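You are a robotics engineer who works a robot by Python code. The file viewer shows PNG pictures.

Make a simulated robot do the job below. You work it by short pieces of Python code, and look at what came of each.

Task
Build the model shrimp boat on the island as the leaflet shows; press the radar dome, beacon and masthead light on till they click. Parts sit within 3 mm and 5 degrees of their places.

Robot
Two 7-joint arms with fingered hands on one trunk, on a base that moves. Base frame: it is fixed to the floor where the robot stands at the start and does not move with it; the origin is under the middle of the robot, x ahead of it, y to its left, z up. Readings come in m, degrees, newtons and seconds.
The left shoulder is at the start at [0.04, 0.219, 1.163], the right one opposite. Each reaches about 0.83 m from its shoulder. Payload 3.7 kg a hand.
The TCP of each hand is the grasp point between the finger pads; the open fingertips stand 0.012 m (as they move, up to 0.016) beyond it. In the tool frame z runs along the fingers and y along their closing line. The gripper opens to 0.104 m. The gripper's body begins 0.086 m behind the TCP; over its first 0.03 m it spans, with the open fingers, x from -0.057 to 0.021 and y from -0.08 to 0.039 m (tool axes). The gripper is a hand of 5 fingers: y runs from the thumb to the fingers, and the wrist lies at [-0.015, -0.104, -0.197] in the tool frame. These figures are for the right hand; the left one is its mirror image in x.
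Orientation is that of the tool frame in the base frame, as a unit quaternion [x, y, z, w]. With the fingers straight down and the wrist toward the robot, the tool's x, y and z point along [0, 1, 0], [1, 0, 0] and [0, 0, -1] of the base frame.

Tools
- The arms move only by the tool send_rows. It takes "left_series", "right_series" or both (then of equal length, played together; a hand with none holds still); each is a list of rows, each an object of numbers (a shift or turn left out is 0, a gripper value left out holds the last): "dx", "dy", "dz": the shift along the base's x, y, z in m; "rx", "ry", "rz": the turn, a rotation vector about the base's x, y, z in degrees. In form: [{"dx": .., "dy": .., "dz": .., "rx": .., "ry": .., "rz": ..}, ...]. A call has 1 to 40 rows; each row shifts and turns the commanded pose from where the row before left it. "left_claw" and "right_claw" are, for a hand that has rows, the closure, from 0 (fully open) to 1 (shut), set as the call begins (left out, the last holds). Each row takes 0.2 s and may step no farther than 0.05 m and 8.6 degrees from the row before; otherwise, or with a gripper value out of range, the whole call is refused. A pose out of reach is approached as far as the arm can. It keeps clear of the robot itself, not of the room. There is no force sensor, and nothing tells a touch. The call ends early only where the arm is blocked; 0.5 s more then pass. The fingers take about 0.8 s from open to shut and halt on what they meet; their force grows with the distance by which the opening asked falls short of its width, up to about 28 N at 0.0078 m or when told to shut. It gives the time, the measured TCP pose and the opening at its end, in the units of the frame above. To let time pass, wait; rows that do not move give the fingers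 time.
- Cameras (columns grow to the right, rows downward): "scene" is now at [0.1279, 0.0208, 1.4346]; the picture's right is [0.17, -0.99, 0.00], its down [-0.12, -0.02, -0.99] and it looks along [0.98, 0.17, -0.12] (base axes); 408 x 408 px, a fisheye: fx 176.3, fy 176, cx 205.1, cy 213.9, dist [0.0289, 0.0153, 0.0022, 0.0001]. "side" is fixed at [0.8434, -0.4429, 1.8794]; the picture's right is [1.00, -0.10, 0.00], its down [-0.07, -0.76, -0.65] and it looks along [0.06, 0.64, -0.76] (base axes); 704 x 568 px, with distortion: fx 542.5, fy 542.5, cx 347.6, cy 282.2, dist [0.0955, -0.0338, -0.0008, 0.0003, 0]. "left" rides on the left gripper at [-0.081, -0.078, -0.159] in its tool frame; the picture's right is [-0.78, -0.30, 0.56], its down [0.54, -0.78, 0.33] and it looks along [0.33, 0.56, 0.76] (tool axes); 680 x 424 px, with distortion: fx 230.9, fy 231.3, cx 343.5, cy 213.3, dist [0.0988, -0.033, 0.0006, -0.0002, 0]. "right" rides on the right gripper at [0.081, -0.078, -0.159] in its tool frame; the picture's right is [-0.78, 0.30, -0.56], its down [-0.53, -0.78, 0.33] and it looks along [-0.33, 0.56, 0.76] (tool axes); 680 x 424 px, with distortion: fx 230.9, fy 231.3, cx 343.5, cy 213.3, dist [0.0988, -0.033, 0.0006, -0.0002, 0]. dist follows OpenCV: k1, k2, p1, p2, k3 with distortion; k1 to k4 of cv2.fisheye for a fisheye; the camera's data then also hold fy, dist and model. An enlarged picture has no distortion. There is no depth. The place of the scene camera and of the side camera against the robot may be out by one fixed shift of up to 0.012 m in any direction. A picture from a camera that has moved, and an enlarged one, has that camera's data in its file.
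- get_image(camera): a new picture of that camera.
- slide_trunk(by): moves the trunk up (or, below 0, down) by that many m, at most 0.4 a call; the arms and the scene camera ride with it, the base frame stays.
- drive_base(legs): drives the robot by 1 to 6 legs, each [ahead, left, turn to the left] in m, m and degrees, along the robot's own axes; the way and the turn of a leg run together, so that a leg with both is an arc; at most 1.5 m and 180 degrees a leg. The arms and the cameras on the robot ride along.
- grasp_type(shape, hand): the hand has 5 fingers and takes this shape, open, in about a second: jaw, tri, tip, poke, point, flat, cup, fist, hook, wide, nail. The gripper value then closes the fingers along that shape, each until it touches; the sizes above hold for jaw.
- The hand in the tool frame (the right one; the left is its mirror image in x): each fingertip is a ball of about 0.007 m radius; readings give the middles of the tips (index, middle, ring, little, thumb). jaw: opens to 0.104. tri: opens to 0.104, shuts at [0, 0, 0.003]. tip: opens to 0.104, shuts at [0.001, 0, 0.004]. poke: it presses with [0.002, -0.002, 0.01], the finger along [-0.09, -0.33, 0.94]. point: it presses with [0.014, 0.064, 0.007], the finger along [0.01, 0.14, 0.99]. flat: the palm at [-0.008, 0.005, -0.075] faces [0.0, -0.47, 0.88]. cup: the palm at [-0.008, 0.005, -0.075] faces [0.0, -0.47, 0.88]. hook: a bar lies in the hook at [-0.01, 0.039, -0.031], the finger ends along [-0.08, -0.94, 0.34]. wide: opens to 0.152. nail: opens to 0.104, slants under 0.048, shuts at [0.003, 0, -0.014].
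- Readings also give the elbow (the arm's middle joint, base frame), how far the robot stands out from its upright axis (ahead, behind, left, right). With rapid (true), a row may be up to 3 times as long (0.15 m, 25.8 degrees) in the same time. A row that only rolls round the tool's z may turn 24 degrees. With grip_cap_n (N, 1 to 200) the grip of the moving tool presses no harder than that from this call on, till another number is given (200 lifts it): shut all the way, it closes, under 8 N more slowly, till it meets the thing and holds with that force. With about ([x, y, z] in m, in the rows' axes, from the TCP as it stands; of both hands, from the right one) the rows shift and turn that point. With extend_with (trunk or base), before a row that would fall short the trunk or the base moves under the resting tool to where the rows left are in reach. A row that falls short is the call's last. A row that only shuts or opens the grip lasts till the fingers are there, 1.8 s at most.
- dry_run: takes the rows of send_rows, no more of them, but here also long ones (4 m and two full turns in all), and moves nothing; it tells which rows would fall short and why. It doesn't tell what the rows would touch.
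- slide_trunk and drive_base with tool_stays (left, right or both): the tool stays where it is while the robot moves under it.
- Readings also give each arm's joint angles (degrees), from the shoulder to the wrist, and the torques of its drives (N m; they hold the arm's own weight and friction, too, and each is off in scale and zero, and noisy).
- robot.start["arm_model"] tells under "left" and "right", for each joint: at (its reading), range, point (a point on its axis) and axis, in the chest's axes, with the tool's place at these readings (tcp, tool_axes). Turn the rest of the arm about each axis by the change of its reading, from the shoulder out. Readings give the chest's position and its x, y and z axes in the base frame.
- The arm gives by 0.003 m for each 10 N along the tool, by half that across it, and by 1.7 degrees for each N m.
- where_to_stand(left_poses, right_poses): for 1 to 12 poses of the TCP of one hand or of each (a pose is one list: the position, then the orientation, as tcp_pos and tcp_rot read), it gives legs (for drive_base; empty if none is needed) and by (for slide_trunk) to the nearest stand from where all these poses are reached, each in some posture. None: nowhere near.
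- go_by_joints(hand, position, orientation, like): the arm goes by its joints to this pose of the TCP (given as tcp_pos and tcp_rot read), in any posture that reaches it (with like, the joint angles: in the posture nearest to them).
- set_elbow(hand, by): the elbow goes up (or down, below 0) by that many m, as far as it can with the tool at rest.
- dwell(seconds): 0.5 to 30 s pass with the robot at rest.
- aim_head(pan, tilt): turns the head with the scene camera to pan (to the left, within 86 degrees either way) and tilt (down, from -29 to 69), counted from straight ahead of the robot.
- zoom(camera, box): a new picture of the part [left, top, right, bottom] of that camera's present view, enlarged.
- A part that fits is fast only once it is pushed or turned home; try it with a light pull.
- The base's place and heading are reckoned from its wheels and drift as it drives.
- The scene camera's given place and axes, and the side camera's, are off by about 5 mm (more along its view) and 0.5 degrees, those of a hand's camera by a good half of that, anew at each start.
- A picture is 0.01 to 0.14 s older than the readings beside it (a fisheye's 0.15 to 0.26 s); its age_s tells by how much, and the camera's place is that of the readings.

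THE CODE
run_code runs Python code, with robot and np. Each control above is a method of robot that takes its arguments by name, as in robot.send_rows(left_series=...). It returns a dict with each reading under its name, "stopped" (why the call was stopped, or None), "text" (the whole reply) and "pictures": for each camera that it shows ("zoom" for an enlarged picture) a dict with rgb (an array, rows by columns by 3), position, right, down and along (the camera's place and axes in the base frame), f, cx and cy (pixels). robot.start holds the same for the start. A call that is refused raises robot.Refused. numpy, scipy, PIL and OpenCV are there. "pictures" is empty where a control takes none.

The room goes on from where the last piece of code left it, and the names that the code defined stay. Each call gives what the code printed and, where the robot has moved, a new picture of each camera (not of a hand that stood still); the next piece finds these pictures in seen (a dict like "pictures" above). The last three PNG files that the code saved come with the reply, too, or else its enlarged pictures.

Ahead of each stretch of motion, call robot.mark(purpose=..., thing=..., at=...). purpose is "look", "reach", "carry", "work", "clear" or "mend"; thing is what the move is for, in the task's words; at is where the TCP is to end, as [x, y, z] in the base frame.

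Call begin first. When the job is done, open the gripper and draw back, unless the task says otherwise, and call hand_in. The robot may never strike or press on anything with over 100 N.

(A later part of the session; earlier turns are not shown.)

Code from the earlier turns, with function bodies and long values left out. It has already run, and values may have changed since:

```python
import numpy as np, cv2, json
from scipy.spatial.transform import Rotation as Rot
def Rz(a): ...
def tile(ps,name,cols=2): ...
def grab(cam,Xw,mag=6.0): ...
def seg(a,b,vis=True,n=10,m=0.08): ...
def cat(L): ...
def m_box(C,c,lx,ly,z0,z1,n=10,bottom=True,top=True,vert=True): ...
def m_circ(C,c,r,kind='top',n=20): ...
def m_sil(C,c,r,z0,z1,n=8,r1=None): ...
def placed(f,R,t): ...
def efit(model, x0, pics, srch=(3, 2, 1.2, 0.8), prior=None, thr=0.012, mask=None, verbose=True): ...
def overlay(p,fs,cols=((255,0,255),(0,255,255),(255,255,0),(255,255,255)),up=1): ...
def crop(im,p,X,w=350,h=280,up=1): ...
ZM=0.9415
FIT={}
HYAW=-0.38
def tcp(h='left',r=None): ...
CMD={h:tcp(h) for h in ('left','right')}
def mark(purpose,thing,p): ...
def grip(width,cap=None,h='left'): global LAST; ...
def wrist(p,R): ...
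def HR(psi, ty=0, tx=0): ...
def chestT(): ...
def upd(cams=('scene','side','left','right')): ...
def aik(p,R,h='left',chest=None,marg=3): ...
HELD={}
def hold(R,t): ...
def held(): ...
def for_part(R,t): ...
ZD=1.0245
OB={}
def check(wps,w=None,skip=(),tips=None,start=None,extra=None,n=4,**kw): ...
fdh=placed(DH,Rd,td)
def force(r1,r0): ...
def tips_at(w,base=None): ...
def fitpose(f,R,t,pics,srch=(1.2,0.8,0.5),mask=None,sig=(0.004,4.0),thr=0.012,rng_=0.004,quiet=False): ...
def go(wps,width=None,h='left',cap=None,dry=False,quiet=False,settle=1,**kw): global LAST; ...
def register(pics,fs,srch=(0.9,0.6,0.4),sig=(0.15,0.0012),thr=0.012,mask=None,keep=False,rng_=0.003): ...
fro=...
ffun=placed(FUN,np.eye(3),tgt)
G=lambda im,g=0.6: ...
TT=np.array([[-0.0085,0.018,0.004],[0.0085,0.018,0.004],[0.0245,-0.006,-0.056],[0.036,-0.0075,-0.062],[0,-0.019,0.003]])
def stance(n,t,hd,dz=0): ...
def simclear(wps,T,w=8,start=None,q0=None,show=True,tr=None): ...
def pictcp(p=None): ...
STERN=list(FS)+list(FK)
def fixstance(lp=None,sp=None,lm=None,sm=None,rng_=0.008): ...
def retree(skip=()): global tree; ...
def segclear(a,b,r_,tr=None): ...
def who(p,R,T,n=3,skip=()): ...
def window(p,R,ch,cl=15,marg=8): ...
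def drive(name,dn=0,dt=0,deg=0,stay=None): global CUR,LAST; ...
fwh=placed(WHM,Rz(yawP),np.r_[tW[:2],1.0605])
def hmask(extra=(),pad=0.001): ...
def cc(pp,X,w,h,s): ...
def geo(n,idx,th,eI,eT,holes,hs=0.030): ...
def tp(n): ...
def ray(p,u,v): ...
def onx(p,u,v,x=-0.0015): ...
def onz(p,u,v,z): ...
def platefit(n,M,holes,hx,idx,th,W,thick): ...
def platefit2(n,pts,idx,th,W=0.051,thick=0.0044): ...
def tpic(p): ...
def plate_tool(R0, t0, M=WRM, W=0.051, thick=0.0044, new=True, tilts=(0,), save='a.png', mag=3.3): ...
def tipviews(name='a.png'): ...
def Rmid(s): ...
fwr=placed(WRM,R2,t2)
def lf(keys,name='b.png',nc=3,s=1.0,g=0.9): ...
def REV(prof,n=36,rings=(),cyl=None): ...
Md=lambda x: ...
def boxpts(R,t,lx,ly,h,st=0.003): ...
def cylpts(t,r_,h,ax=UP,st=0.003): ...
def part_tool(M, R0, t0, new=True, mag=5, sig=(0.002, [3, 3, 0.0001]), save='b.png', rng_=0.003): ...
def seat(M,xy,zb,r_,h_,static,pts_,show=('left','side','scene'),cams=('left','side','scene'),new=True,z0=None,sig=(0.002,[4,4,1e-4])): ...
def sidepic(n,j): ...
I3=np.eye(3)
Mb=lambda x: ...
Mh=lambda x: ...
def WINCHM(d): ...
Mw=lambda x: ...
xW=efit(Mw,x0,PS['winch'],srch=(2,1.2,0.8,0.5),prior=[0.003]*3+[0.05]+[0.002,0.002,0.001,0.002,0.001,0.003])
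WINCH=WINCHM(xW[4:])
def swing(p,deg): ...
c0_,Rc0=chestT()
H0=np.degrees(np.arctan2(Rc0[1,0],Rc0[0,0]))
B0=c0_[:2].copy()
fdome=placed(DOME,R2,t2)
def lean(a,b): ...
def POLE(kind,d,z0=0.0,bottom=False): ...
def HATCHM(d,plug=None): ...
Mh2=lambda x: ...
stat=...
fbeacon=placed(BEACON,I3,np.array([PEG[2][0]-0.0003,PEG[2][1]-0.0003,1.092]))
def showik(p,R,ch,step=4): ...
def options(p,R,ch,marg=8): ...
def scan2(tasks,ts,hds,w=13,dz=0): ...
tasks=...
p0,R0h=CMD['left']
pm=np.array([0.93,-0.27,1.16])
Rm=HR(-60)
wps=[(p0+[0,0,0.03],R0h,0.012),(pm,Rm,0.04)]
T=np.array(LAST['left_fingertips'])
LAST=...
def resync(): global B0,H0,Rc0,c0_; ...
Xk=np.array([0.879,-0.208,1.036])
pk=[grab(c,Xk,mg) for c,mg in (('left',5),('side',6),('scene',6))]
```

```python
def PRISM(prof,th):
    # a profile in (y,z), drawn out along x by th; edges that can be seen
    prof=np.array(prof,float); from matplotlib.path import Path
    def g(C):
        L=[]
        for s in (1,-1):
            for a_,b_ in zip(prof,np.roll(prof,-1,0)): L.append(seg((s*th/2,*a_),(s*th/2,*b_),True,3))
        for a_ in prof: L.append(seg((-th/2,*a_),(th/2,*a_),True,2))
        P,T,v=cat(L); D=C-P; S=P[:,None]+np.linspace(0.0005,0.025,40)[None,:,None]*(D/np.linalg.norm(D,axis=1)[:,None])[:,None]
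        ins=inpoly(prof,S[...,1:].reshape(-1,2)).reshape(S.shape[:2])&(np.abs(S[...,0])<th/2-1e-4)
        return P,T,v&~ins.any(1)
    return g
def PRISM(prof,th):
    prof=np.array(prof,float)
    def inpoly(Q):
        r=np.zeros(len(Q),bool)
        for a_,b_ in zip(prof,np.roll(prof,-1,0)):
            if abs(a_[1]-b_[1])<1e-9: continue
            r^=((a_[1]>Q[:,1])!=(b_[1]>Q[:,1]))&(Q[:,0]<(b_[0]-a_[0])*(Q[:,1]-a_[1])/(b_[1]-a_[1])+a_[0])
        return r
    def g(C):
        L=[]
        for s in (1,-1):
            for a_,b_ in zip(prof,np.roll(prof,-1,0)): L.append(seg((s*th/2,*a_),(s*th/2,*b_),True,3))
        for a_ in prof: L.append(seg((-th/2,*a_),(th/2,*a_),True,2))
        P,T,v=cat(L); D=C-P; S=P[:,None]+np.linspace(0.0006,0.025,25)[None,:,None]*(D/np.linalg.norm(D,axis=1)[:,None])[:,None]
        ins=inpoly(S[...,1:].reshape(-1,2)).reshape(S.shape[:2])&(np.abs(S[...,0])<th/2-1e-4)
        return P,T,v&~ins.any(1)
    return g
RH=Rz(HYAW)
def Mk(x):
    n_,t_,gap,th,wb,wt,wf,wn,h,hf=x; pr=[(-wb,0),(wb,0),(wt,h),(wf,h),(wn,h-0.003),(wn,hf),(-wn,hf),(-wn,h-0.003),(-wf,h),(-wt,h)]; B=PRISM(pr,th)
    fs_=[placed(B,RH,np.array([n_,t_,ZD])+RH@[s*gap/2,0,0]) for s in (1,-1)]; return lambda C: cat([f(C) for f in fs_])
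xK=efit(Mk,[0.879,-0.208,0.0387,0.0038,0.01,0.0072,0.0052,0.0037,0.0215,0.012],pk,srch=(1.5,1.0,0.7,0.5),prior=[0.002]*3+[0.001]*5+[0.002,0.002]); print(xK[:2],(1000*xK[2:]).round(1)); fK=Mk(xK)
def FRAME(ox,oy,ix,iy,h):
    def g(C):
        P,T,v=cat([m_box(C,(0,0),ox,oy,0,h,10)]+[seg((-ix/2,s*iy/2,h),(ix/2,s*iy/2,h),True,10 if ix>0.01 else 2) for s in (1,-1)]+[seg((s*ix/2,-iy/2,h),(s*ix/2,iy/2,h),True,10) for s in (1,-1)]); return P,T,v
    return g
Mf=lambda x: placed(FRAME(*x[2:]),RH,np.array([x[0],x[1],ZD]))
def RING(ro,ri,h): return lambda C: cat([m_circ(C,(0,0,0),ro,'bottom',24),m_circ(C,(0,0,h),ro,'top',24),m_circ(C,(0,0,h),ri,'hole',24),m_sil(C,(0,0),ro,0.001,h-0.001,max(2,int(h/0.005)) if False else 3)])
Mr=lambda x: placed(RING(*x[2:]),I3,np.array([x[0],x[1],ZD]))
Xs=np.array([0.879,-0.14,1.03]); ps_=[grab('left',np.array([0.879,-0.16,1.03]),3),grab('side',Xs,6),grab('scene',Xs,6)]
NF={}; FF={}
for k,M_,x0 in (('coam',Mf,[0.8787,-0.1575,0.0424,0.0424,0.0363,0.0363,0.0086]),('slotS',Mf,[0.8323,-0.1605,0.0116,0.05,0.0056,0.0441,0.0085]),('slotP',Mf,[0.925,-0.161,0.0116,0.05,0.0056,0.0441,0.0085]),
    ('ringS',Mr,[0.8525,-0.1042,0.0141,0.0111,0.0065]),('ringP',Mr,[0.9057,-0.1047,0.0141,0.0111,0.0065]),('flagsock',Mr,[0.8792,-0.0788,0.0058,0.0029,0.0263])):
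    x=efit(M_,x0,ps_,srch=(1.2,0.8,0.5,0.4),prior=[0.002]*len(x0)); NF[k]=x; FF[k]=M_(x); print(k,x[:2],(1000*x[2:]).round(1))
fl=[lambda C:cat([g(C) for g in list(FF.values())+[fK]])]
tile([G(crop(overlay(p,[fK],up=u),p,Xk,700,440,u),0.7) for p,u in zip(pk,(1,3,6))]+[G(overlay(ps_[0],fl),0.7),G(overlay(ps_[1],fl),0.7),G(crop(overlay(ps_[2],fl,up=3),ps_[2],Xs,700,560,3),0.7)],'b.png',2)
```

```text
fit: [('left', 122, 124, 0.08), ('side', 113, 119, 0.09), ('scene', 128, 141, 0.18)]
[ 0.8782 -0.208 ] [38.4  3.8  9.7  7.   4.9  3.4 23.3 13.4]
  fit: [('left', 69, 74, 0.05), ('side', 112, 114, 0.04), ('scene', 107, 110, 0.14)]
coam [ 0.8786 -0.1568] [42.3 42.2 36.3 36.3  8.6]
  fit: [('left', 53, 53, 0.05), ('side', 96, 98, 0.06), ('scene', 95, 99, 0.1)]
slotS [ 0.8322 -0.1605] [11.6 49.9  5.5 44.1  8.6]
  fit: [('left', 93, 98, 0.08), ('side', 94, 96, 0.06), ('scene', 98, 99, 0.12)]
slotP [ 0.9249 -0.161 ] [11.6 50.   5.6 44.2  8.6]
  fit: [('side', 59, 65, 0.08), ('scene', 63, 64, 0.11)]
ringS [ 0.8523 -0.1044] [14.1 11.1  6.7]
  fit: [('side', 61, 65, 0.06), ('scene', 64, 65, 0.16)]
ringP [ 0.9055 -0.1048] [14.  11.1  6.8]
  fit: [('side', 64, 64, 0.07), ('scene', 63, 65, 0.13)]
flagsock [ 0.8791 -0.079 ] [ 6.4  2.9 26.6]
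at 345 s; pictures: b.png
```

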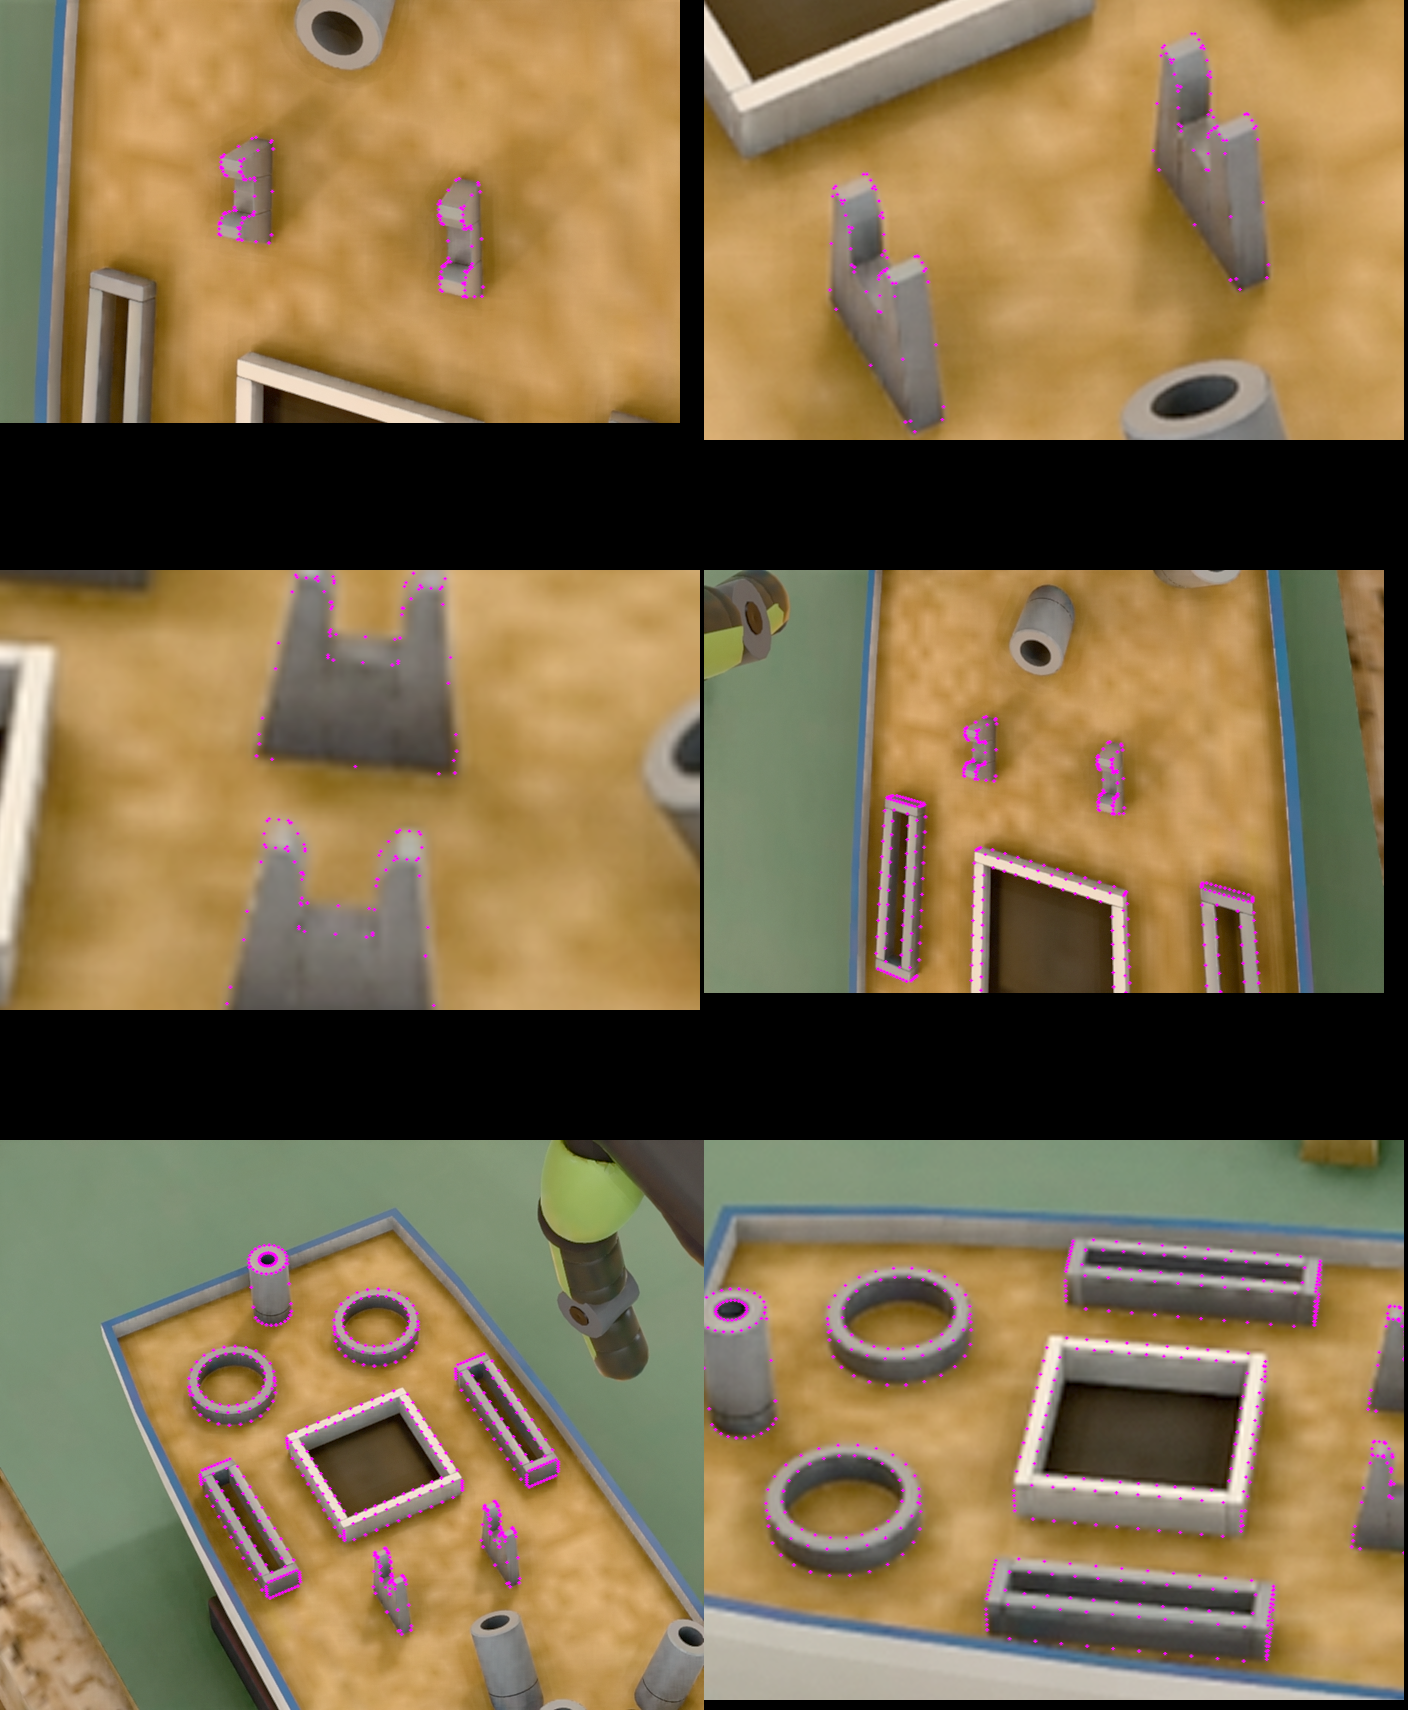

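```python
DECK=STERN[:4]+list(FF.values())+[fK]; HOUSES=[fdh,fro,ffun,fwh,fwr,fdome,fbeacon]
OB['coam']=boxpts(RH,np.array([*NF['coam'][:2],ZD]),0.0423,0.0423,0.0086)
RW=Rz(np.degrees(xW[3])); tWn=xW[:3].copy(); psiW=-90+np.degrees(xW[3]); Rg=HR(psiW)
pg=tWn-Rg@np.array([0.0002,0.0002,0.003]); Tw=tips_at(0.030,TT); p0=CMD['left'][0]
wps=[(np.array([1.06,-0.20,1.07]),HR(-82),0.04),(pg+[0,0,0.045],Rg,0.03),(pg+[0,0,0.022],Rg,0.012)]
retree(('winch',)); check(wps+[(pg,Rg,0.006)],tips=Tw,n=5); simclear(wps+[(pg,Rg,0.006)],Tw); retree()
if go(wps+[(pg,Rg,0.006)],dry=True):
    mark('reach','winch drum',pg); go(wps,width=0.030,settle=2); print(LAST['left_fingertips'])
    upd(); pc,Rc_=pictcp()
    R2,t2=part_tool(WINCH,Rc_.T@RW,Rc_.T@(tWn-pc),new=False,sig=([0.002,0.002,0.001],[1e-3,1,2]),mag=4)
    print('map',pc+Rc_@t2,'hand-cmd',pc-CMD['left'][0],R2.round(3))
```

```text
clearances mm (pose/34,capsule): [('winch', 1, 31, 3), ('funnel', 78, 0, 1), ('sock_port', 81, 6, 1), ('rim', 83, 8, 11), ('roof', 90, 2, 1)]
15 rows (hand,caps,forearm,table,joint): [(78, 1, 70, 245, 37), (86, 1, 68, 243, 40), (81, 1, 67, 242, 43), (87, 11, 69, 241, 43), (102, 1, 74, 220, 42), (117, 1, 83, 198, 40), (125, 3, 94, 175, 39), (117, 2, 111, 153, 37), (110, 2, 110, 137, 31), (105, 2, 104, 126, 30), (102, 2, 99, 118, 29), (100, 2, 96, 113, 29), (98, 2, 93, 107, 28), (97, 2, 90, 102, 28), (97, 2, 89, 101, 28)]
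  end q [75, 67, -79, 30, 127, -76, -83] elbow [ 0.831 -0.03   1.191] wrist [ 1.119 -0.076  1.157]
15 every row is in reach
t 348.2 stopped None | tcp [ 1.1049 -0.1823  0.982 ] err mm [-0.6 -2.   0.6] deg [0.01 0.03 0.05] | w 0.0285 | q [76, 67, -74, 30, 121, -79, -81] elbow [ 0.829 -0.034  1.194] chest z 1.2157
[[-0.0094, 0.0221, 0.0038], [0.0085, 0.0217, 0.0029], [0.0246, -0.0065, -0.0559], [0.0375, -0.0076, -0.0615], [0.0003, -0.0226, 0.0035]]
  fit: [('left', 72, 75, 0.07)]
  pose [-0.0008 -0.001   0.0248] moved [-1.8  0.2 -1.1] [ 0.   -0.34 -0.12] | yaw 0.09 up [0.38 0.14]
  tips in part frame mm [[-8.6, -22.7, 21.0], [9.1, -22.3, 22.0], [0.9, 21.3, 21.3]]
map [ 1.104  -0.1807  0.9575] hand-cmd [-0.0007 -0.0014  0.0009] [[ 1.     0.002  0.007]
 [ 0.002 -1.     0.003]
 [ 0.007 -0.003 -1.   ]]
at 348 s; pictures: scene, left, side, b.png
```

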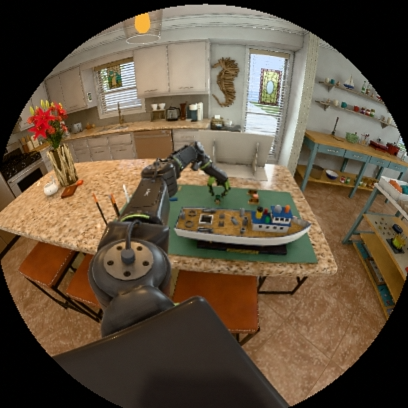

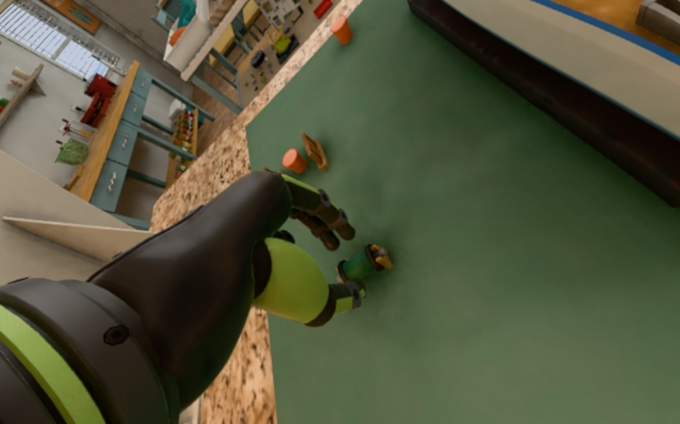

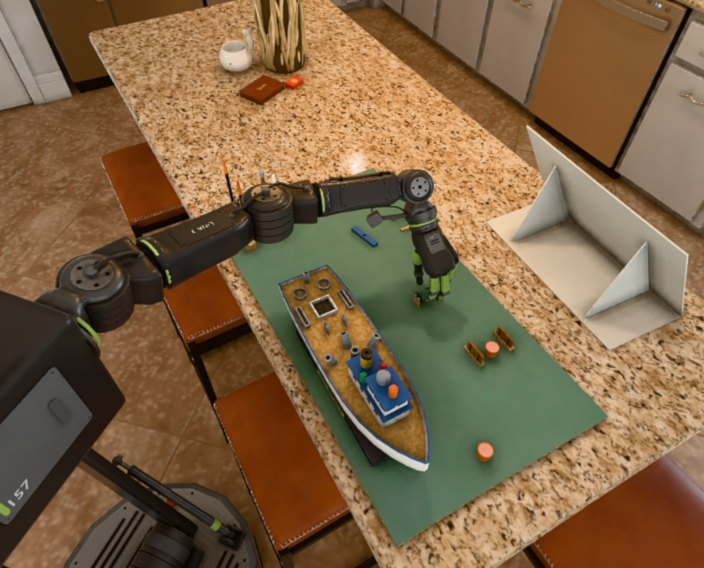

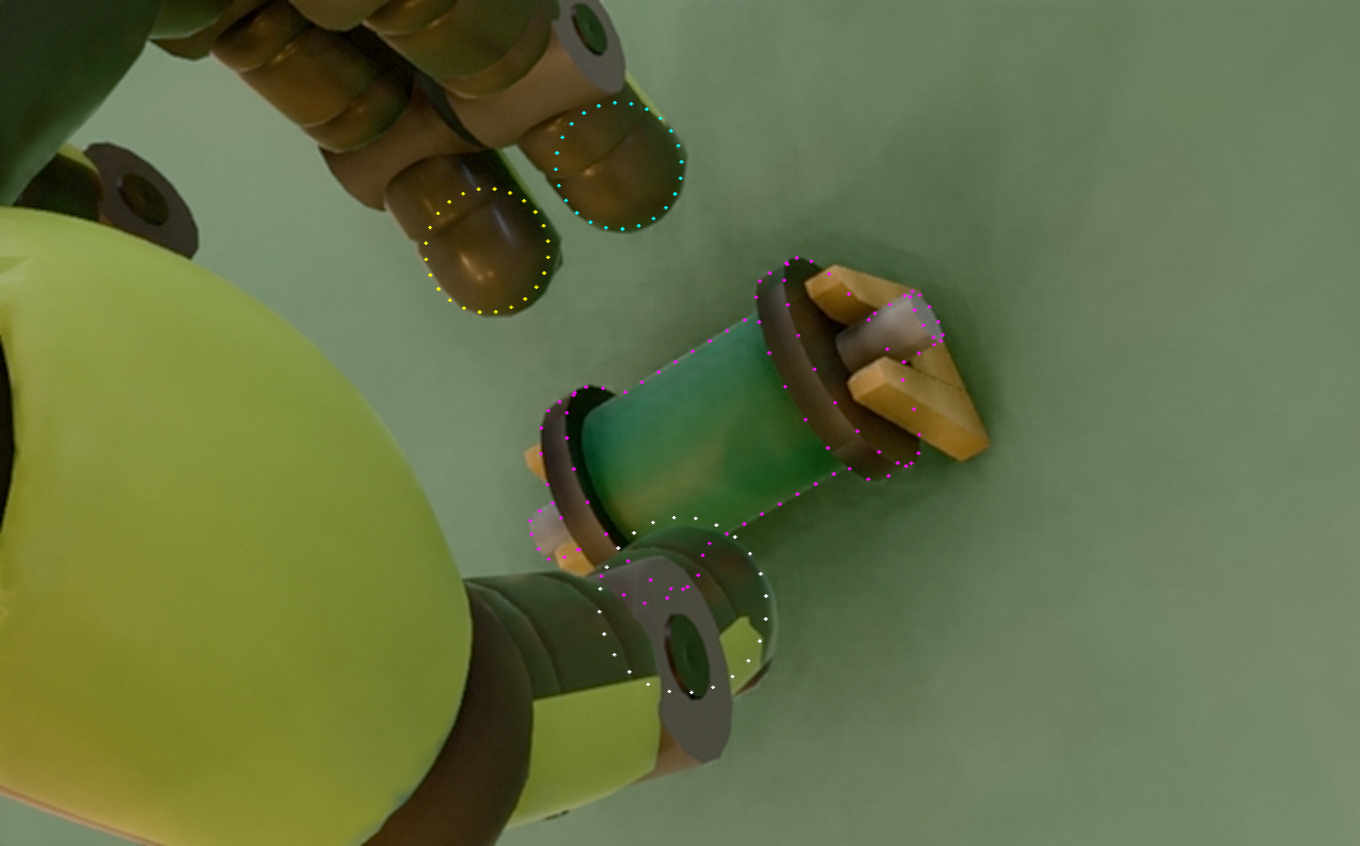

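```python
pg=CMD['left'][0]+Rg@np.array([-0.0004,-0.0006,0.0222])
go([(pg,Rg,0.007)],settle=1); grip(0.008,cap=3)
R2,t2=part_tool(WINCH,R2,np.array([-0.0003,-0.0004,0.0028]),sig=([0.002,0.002,0.001],[1e-3,1,2]),mag=4)
a=tipviews()
```

```text
t 349.6 stopped None | tcp [ 1.1028 -0.181   0.9587] err mm [-2.3 -1.3 -0.6] deg [0.01 0.03 0.05] | w 0.0285 | q [72, 66, -73, 28, 123, -78, -83] elbow [ 0.833 -0.041  1.182] chest z 1.2157
t 350.7 stopped None | tcp [ 1.1028 -0.1811  0.9587] err mm [-2.3 -1.4 -0.6] deg [0.01 0.03 0.05] | w 0.0155 | q [72, 66, -73, 28, 123, -78, -83] elbow [ 0.833 -0.041  1.182] chest z 1.2157
tips [[-0.0076, 0.0125, 0.0039], [0.0091, 0.0147, 0.0046], [0.0252, -0.0077, -0.0595], [0.0361, -0.0082, -0.0649], [0.0002, -0.016, 0.0035]]
  fit: [('left', 56, 58, 0.07)]
  pose [-0.0007 -0.0015 -0.0008] moved [-0.4 -1.1 -3.6] [ 0.    0.83 -0.34] | yaw -0.25 up [-0.45  0.14]
  tips in part frame mm [[-6.9, -13.7, -4.6], [9.5, -16.0, -5.4], [0.9, 14.3, -4.3]]
at 351 s; pictures: scene, left, side, b.png, a.png
```

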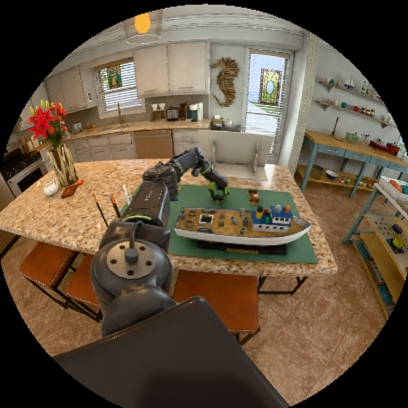

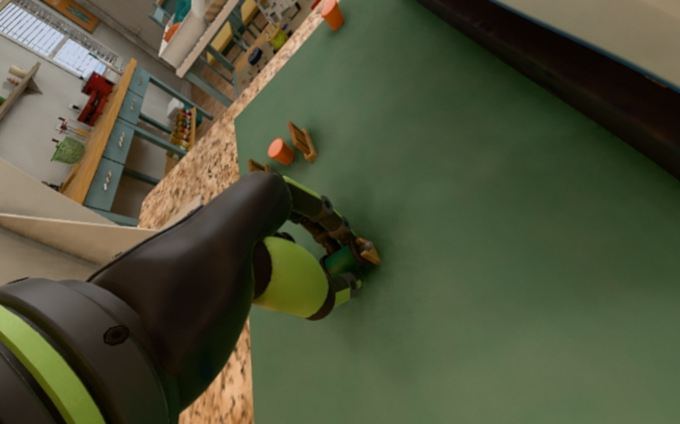

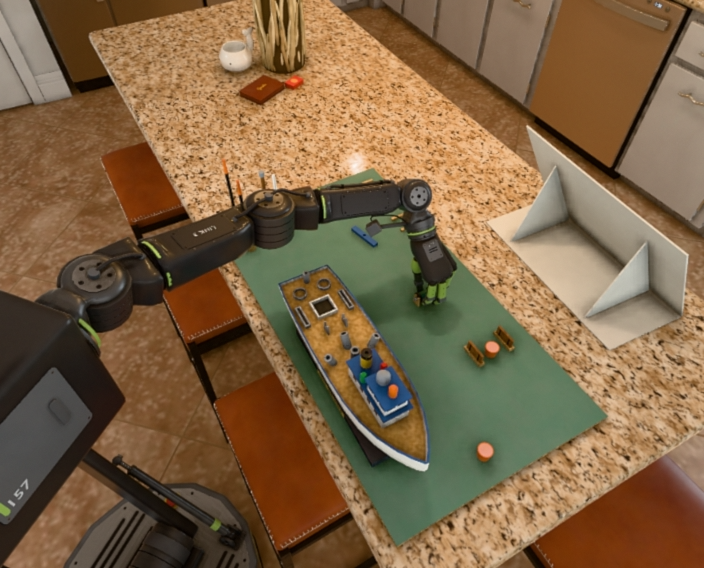

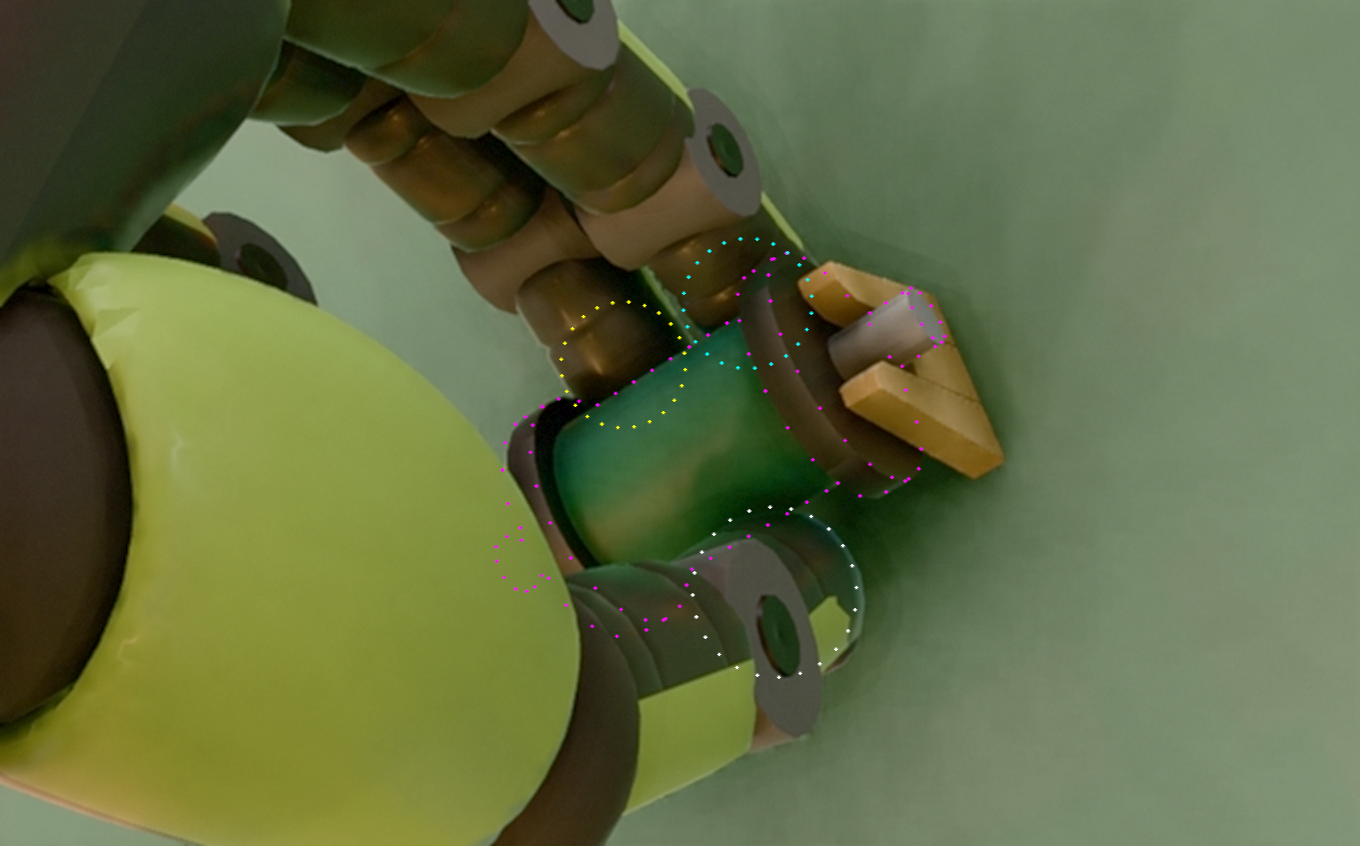

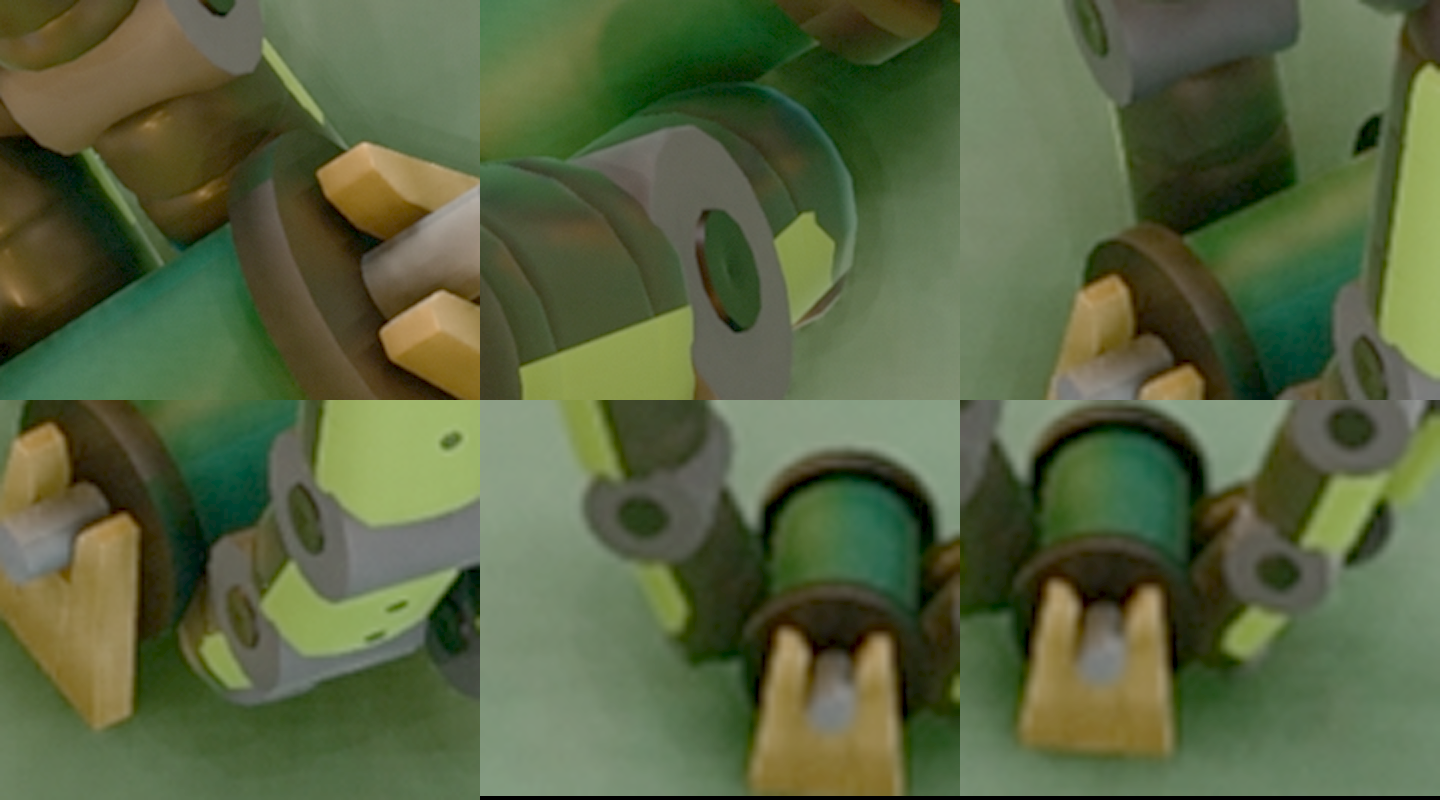

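```python
grip(0.0145,cap=3)
HELD['R']=Rg.T@RW; HELD['t']=np.array([-0.0005,-0.0006,-0.003])
tK=np.array([xK[0],xK[1],ZD+0.0134+0.0029])
ph,Rh=for_part(RH,tK+[0,0,0.025]); p0=CMD['left'][0]
wps=[(p0+[0,0,0.025],Rg,0.008),(p0+[-0.04,-0.005,0.09],Rg,0.03),(ph+[0.06,0.005,0.03],Rh,0.035),(ph+[0,0,0.012],Rh,0.02),(ph,Rh,0.008)]
T=np.array(LAST['left_fingertips']); ex=[((-0.026,0,-0.003),(0.026,0,-0.003),0.003),((-0.012,0,-0.003),(0.012,0,-0.003),0.0125)]
check(wps,tips=T,extra=ex,skip=('winch',),n=6); simclear(wps,T,w=7.5)
print(who(ph-[0,0,0.024],Rh,tips_at(0.026,TT),5))
if go(wps,dry=True):
    mark('carry','winch drum',ph); go(wps,settle=2); print(LAST['left_fingertips'])
    R2,t2=part_tool(WINCH,HELD['R'],HELD['t'],sig=([0.002,0.002,0.003],[1e-3,4,4]),mag=4,rng_=0.005)
```

```text
t 351.1 stopped None | tcp [ 1.1028 -0.181   0.9587] err mm [-2.3 -1.3 -0.6] deg [0.01 0.03 0.05] | w 0.0156 | q [72, 66, -73, 28, 123, -78, -83] elbow [ 0.833 -0.041  1.182] chest z 1.2157
tips [[-0.0081, 0.0133, 0.0038], [0.0074, 0.0147, 0.0041], [0.0253, -0.0066, -0.06], [0.0362, -0.0083, -0.0654], [0.0002, -0.016, 0.0035]]
  clearances mm (pose/35,capsule): [('brk0.86', 8, 34, 19), ('brk0.90', 8, 34, 19), ('sock_boom', 13, 34, 3), ('coam', 22, 34, 11), ('deck', 27, 34, 3), ('slotP', 36, 34, 19)]
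17 rows (hand,caps,forearm,table,joint): [(-6, 3, 87, 103, 26), (-6, 3, 90, 108, 27), (-7, 1, 95, 116, 27), (2, 3, 101, 125, 30), (19, 3, 108, 143, 36), (43, 11, 93, 166, 37), (65, 3, 81, 187, 37), (82, 1, 72, 201, 39), (57, 1, 68, 212, 40), (42, 1, 69, 223, 42), (43, 1, 73, 230, 43), (33, 1, 77, 229, 43), (25, 1, 81, 224, 38), (20, 3, 85, 218, 34), (15, 1, 86, 211, 32), (10, 1, 86, 206, 31), (9, 1, 85, 204, 31)]
  end q [80, 104, -76, 112, 114, -62, -36] elbow [0.727 0.136 1.243] wrist [ 0.894 -0.105  1.26 ]
[(-4, 'sock_boom', 1), (3, 'coam', 11), (3, 'deck', 1), (7, 'brk0.86', 1), (7, 'brk0.90', 3)]
17 every row is in reach
t 355.6 stopped None | tcp [ 0.8772 -0.2106  1.0619] err mm [-1.5 -2.  -0.9] deg [0.04 0.26 0.26] | w 0.0156 | q [82, 104, -77, 113, 114, -63, -35] elbow [0.732 0.127 1.233] chest z 1.2142
[[-0.0081, 0.0133, 0.0038], [0.0074, 0.0147, 0.0041], [0.0253, -0.0066, -0.06], [0.0362, -0.0083, -0.0654], [0.0002, -0.016, 0.0035]]
  fit: [('left', 53, 55, 0.05)]
  pose [-0.0003 -0.0013 -0.0004] moved [ 0.2 -0.7  2.6] [-0.    0.56 -0.03] | yaw -0.03 up [-0.56  0.  ]
  tips in part frame mm [[-7.7, -14.4, -4.0], [7.5, -15.8, -4.5], [0.5, 14.4, -3.8]]
at 356 s; pictures: scene, left, side, b.png
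```

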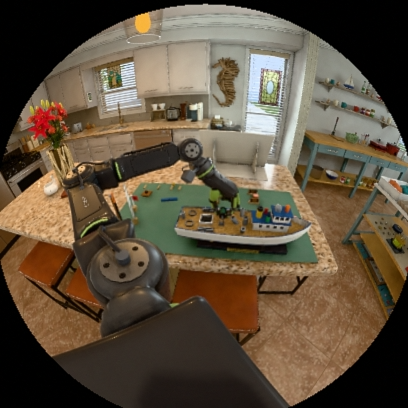

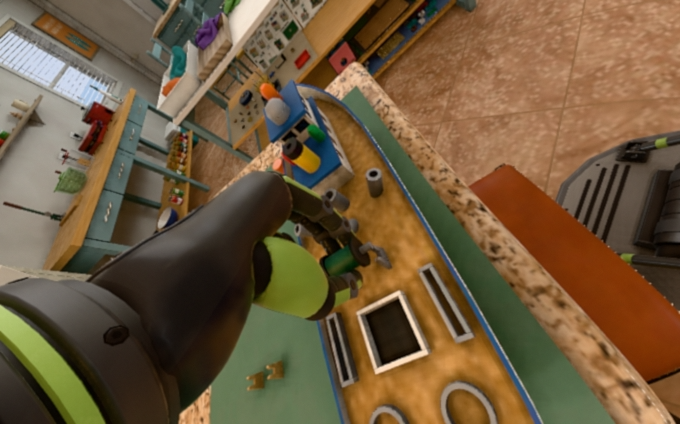

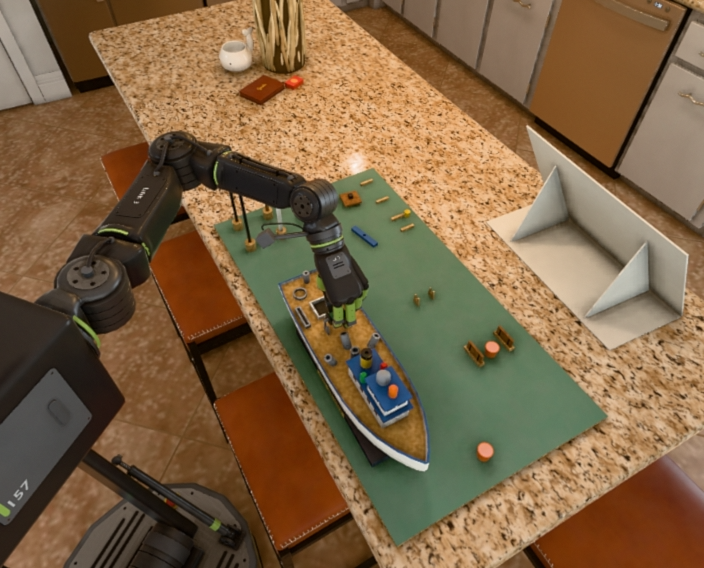

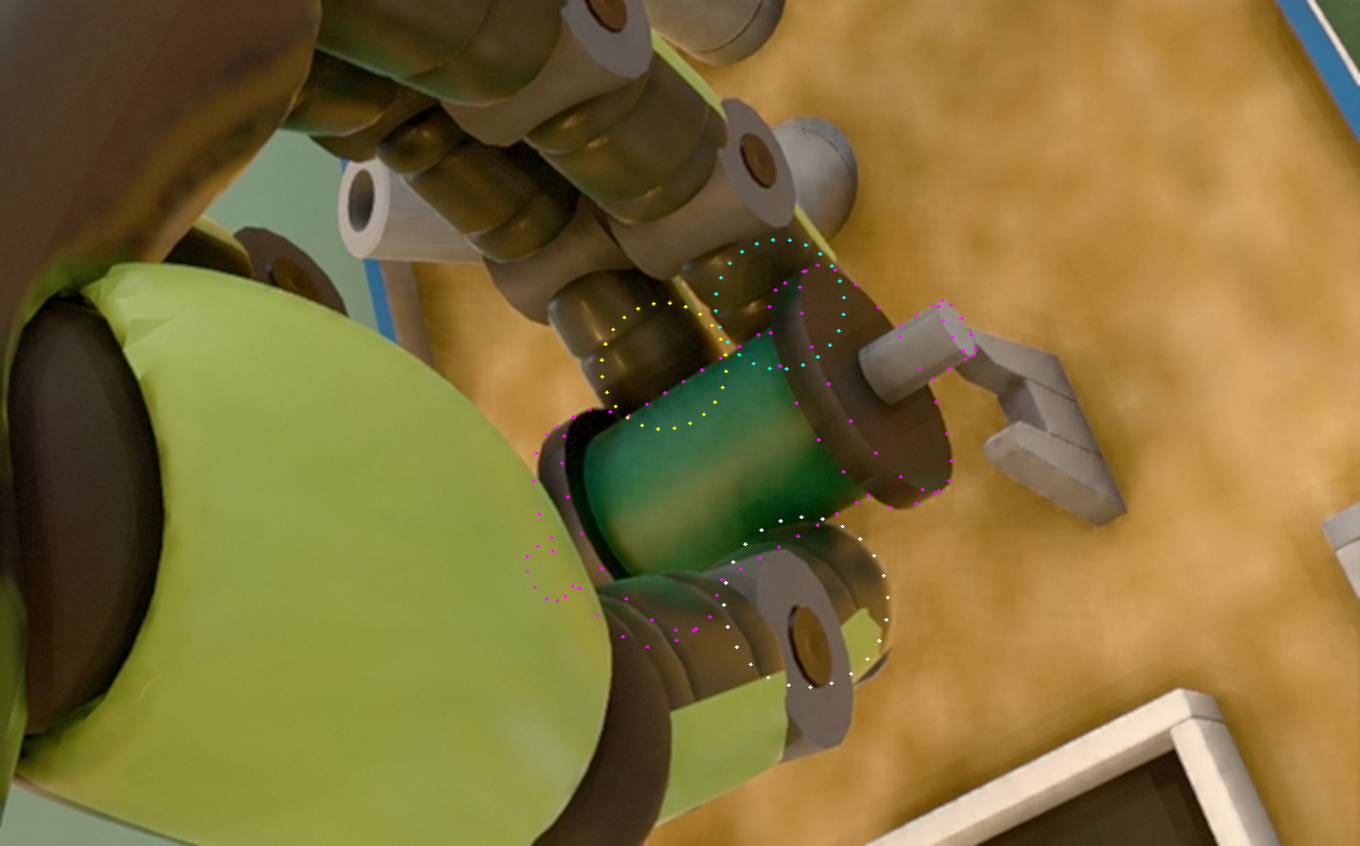

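```python
HELD['R']=R2.copy(); HELD['t']=t2.copy()
def look_any(M,static,pts_,caps,cams=('left','side','scene'),sig=(0.002,3),mags=dict(left=4,side=6,scene=6,right=6),ups=dict(left=1,side=2,scene=4,right=2),new=True,Xl=(0,0,0),rng_=0.003,size=(480,400),extra_pics=()):
    # caps: capsules (a,b,r) in the part frame that hide static things
    if new: upd()
    R1,t1=held(); m=hmask(); mb=hmask(extra=[(t1+R1@np.array(a_),t1+R1@np.array(b_),r_) for a_,b_,r_ in caps]); X=t1+R1@np.array(Xl); ps=[]
    for c in cams:
        p=grab(c,X,mags[c]); ps.append(p)
        if c!='side': register([p]+[grab(c,np.array(P),3 if c=='left' else 6) for P in pts_],static,mask=mb)
    more=[grab(c,t1+R1@np.array(P),mags[c]) for c in cams for P in extra_pics]
    R2,t2=fitpose(M,R1,t1,ps+more,mask=m,sig=sig,rng_=rng_)
    tile([G(crop(overlay(p,[placed(M,R2,t2),lambda C:cat([g(C) for g in static])],up=ups[p['cam']]),p,X,size[0],size[1],ups[p['cam']]),0.75) for p in ps],'a.png',3)
    return R2,t2
def err(R2,t2,R,t): print('  off by mm',(1000*(t2-t)).round(1),'deg',np.degrees(Rot.from_matrix(R2@R.T).as_rotvec()).round(1))
capsW=[((-0.026,0,0),(0.026,0,0),0.004),((-0.012,0,0),(0.012,0,0),0.014)]
ptsS=[(0.879,-0.15,1.03),(0.85,-0.27,1.04)]
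R2,t2=look_any(WINCH,DECK,ptsS,capsW,sig=(0.002,[1e-3,3,3]),new=False); err(R2,t2,RH,tK)
```

```text
reg ('left', 107) inl 547/579 things seemed off by [-2.1 -0.7  1.2] rot [-0.11  0.09  0.03]
  reg ('scene', 107) inl 1452/1530 things seemed off by [-1.4 -0.2  0.6] rot [0.06 0.01 0.01]
  fit: [('left', 50, 51, 0.09), ('side', 34, 40, 0.17), ('scene', 59, 63, 0.24)]
  pose [ 0.8795 -0.2093  1.0608] moved [ 1.1 -2.  -2.3] [ 0.    0.64 -0.26] | yaw -0.60 up [0.08 0.  ]
  off by mm [ 1.3 -1.3 20. ] deg [-0.   0.1 -0.2]
at 356 s; pictures: a.png
```

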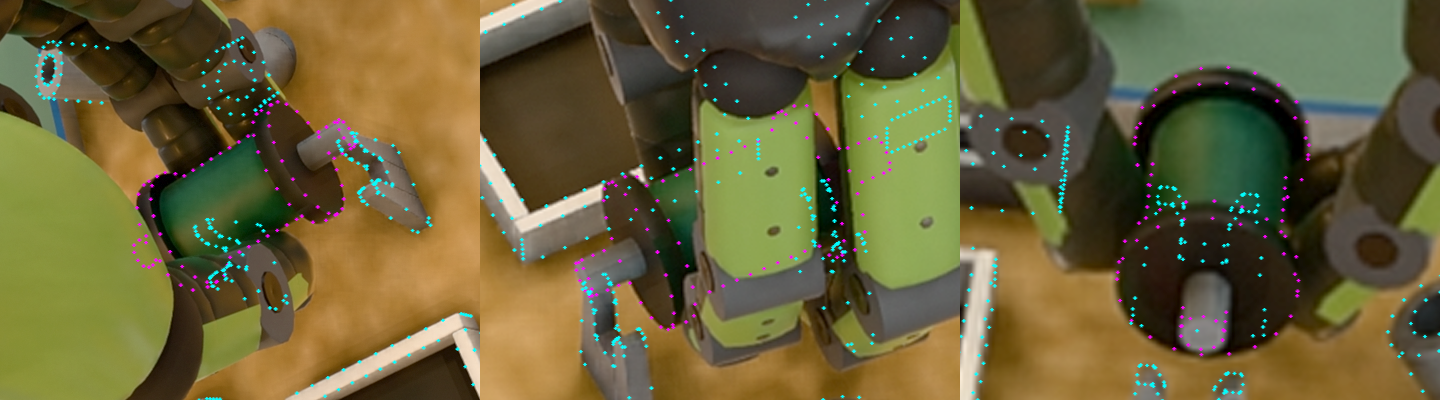

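```python
hold(R2,t2); r_h=LAST
ph,Rh=for_part(RH,tK+[0,0,0.0195]); 
go([(ph,Rh,0.002),(ph+[0,0,-0.010],Rh,0.003)],settle=2); force(LAST,r_h)
R2,t2=look_any(WINCH,DECK,ptsS,capsW,sig=(0.002,[1e-3,3,3])); err(R2,t2,RH,tK)
```

```text
t 357.5 stopped None | tcp [ 0.8767 -0.2084  1.0516] err mm [-0.7 -1.1 -0.6] deg [0.03 0.34 0.04] | w 0.0156 | q [81, 104, -78, 113, 114, -61, -36] elbow [0.728 0.134 1.232] chest z 1.2142
  dtorque [ 0.54  1.17  0.27 -0.1  -0.06 -0.06  0.09] force on hand ~ [ 0.5 -2.7 -2.5]
  reg ('left', 108) inl 442/462 things seemed off by [-0.4 -0.7 -0.7] rot [-0.12  0.08 -0.02]
  reg ('scene', 108) inl 1270/1329 things seemed off by [-1.5 -0.2  0.6] rot [0.07 0.03 0.02]
  fit: [('left', 50, 53, 0.08), ('side', 39, 43, 0.1), ('scene', 57, 61, 0.19)]
  pose [ 0.8775 -0.2076  1.0512] moved [-0.7  0.3  0.9] [-0.   -0.36  0.2 ] | yaw -0.18 up [-0.36 -0.  ]
  off by mm [-0.7  0.3 10.4] deg [-0.  -0.4  0.2]
at 358 s; pictures: scene, left, side, a.png
```

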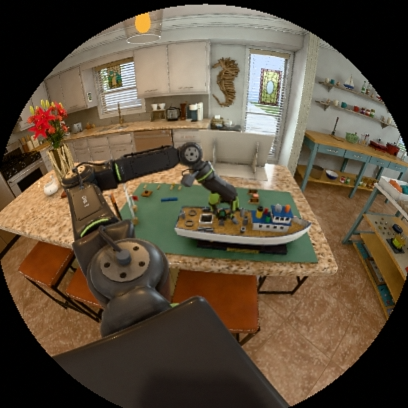

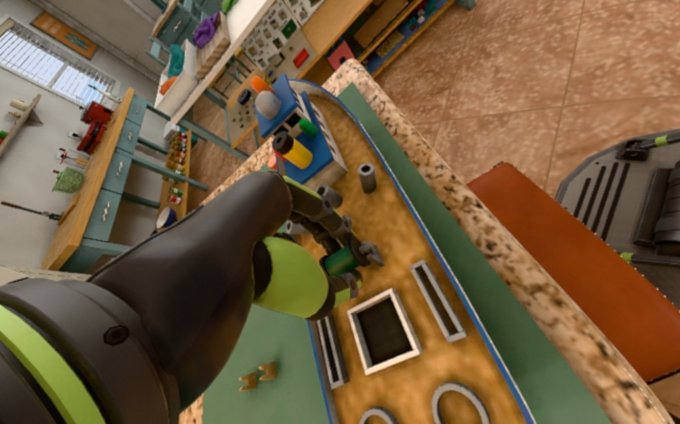

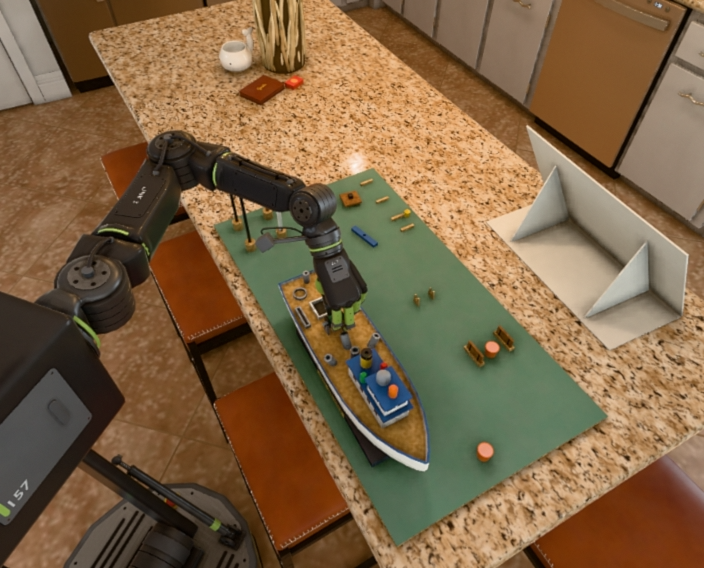

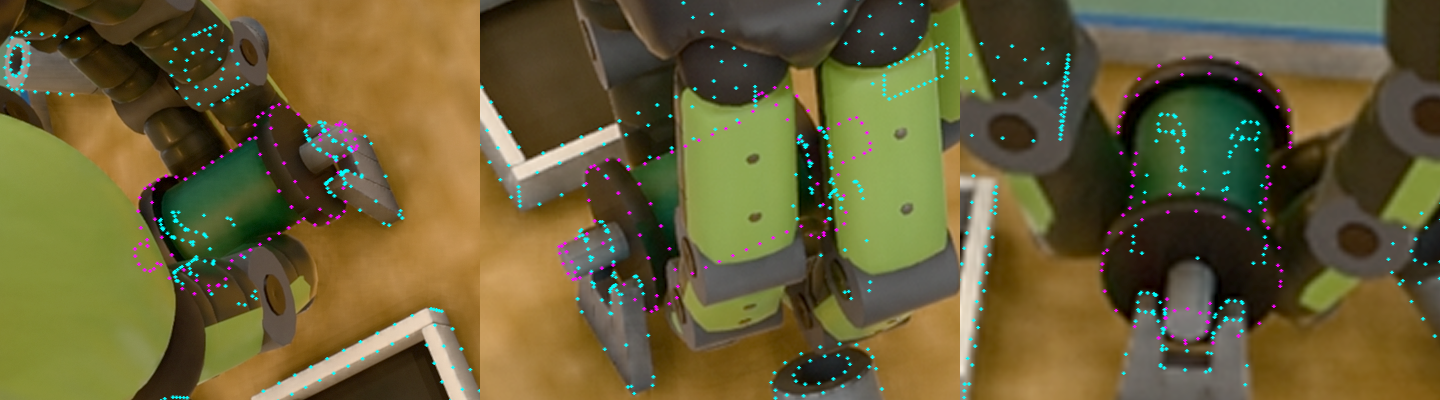

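```python
hold(R2,t2); r_h=LAST
ph,Rh=for_part(RH,tK+[0,0,0.0006]); 
mark('carry','winch drum',ph)
go([(ph,Rh,0.003)],settle=1); force(LAST,r_h)
mark('clear','winch drum',ph); grip(0.0235)
R2,t2=look_any(WINCH,DECK,ptsS,capsW,sig=(0.002,[1e-3,3,3])); err(R2,t2,RH,tK)
pc,Rc_=pictcp(); print('in tool',(1000*Rc_.T@(t2-pc)).round(1))
```

```text
t 358.8 stopped None | tcp [ 0.8765 -0.2095  1.0457] err mm [-1.7 -1.9  3.2] deg [-0.84 -0.48  0.24] | w 0.0157 | q [81, 104, -79, 113, 114, -59, -37] elbow [0.727 0.135 1.236] chest z 1.2129
  dtorque [-2.83 -0.96 -3.26  0.93 -0.43 -0.5  -0.11] force on hand ~ [1.  1.6 9.5]
t 360.1 stopped None | tcp [ 0.8759 -0.2069  1.0452] err mm [-2.2  0.7  2.7] deg [-0.84 -0.48  0.24] | w 0.0207 | q [81, 105, -79, 113, 114, -59, -37] elbow [0.727 0.135 1.236] chest z 1.2129
tips [[-0.0082, 0.0168, 0.0044], [0.0097, 0.0143, 0.0018], [0.0253, -0.0066, -0.06], [0.0362, -0.0083, -0.0654], [0.0005, -0.02, 0.0033]]
  reg ('left', 109) inl 429/460 things seemed off by [-0.9 -1.1 -0.2] rot [-0.17  0.09  0.09]
  reg ('scene', 109) inl 1156/1192 things seemed off by [-1.4  0.1  0.6] rot [0.03 0.02 0.03]
  fit: [('left', 47, 53, 0.12), ('side', 20, 29, 0.23), ('scene', 38, 65, 0.56)]
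  pose [ 0.8784 -0.2076  1.046 ] moved [0.2 0.4 4.6] [-0.   -2.95  1.57] | yaw 1.19 up [-2.95 -0.04]
  off by mm [0.2 0.4 5.2] deg [-0.  -3.   1.6]
in tool [ 0.5 -0.2  0.6]
at 360 s; pictures: scene, left, side, a.png
```

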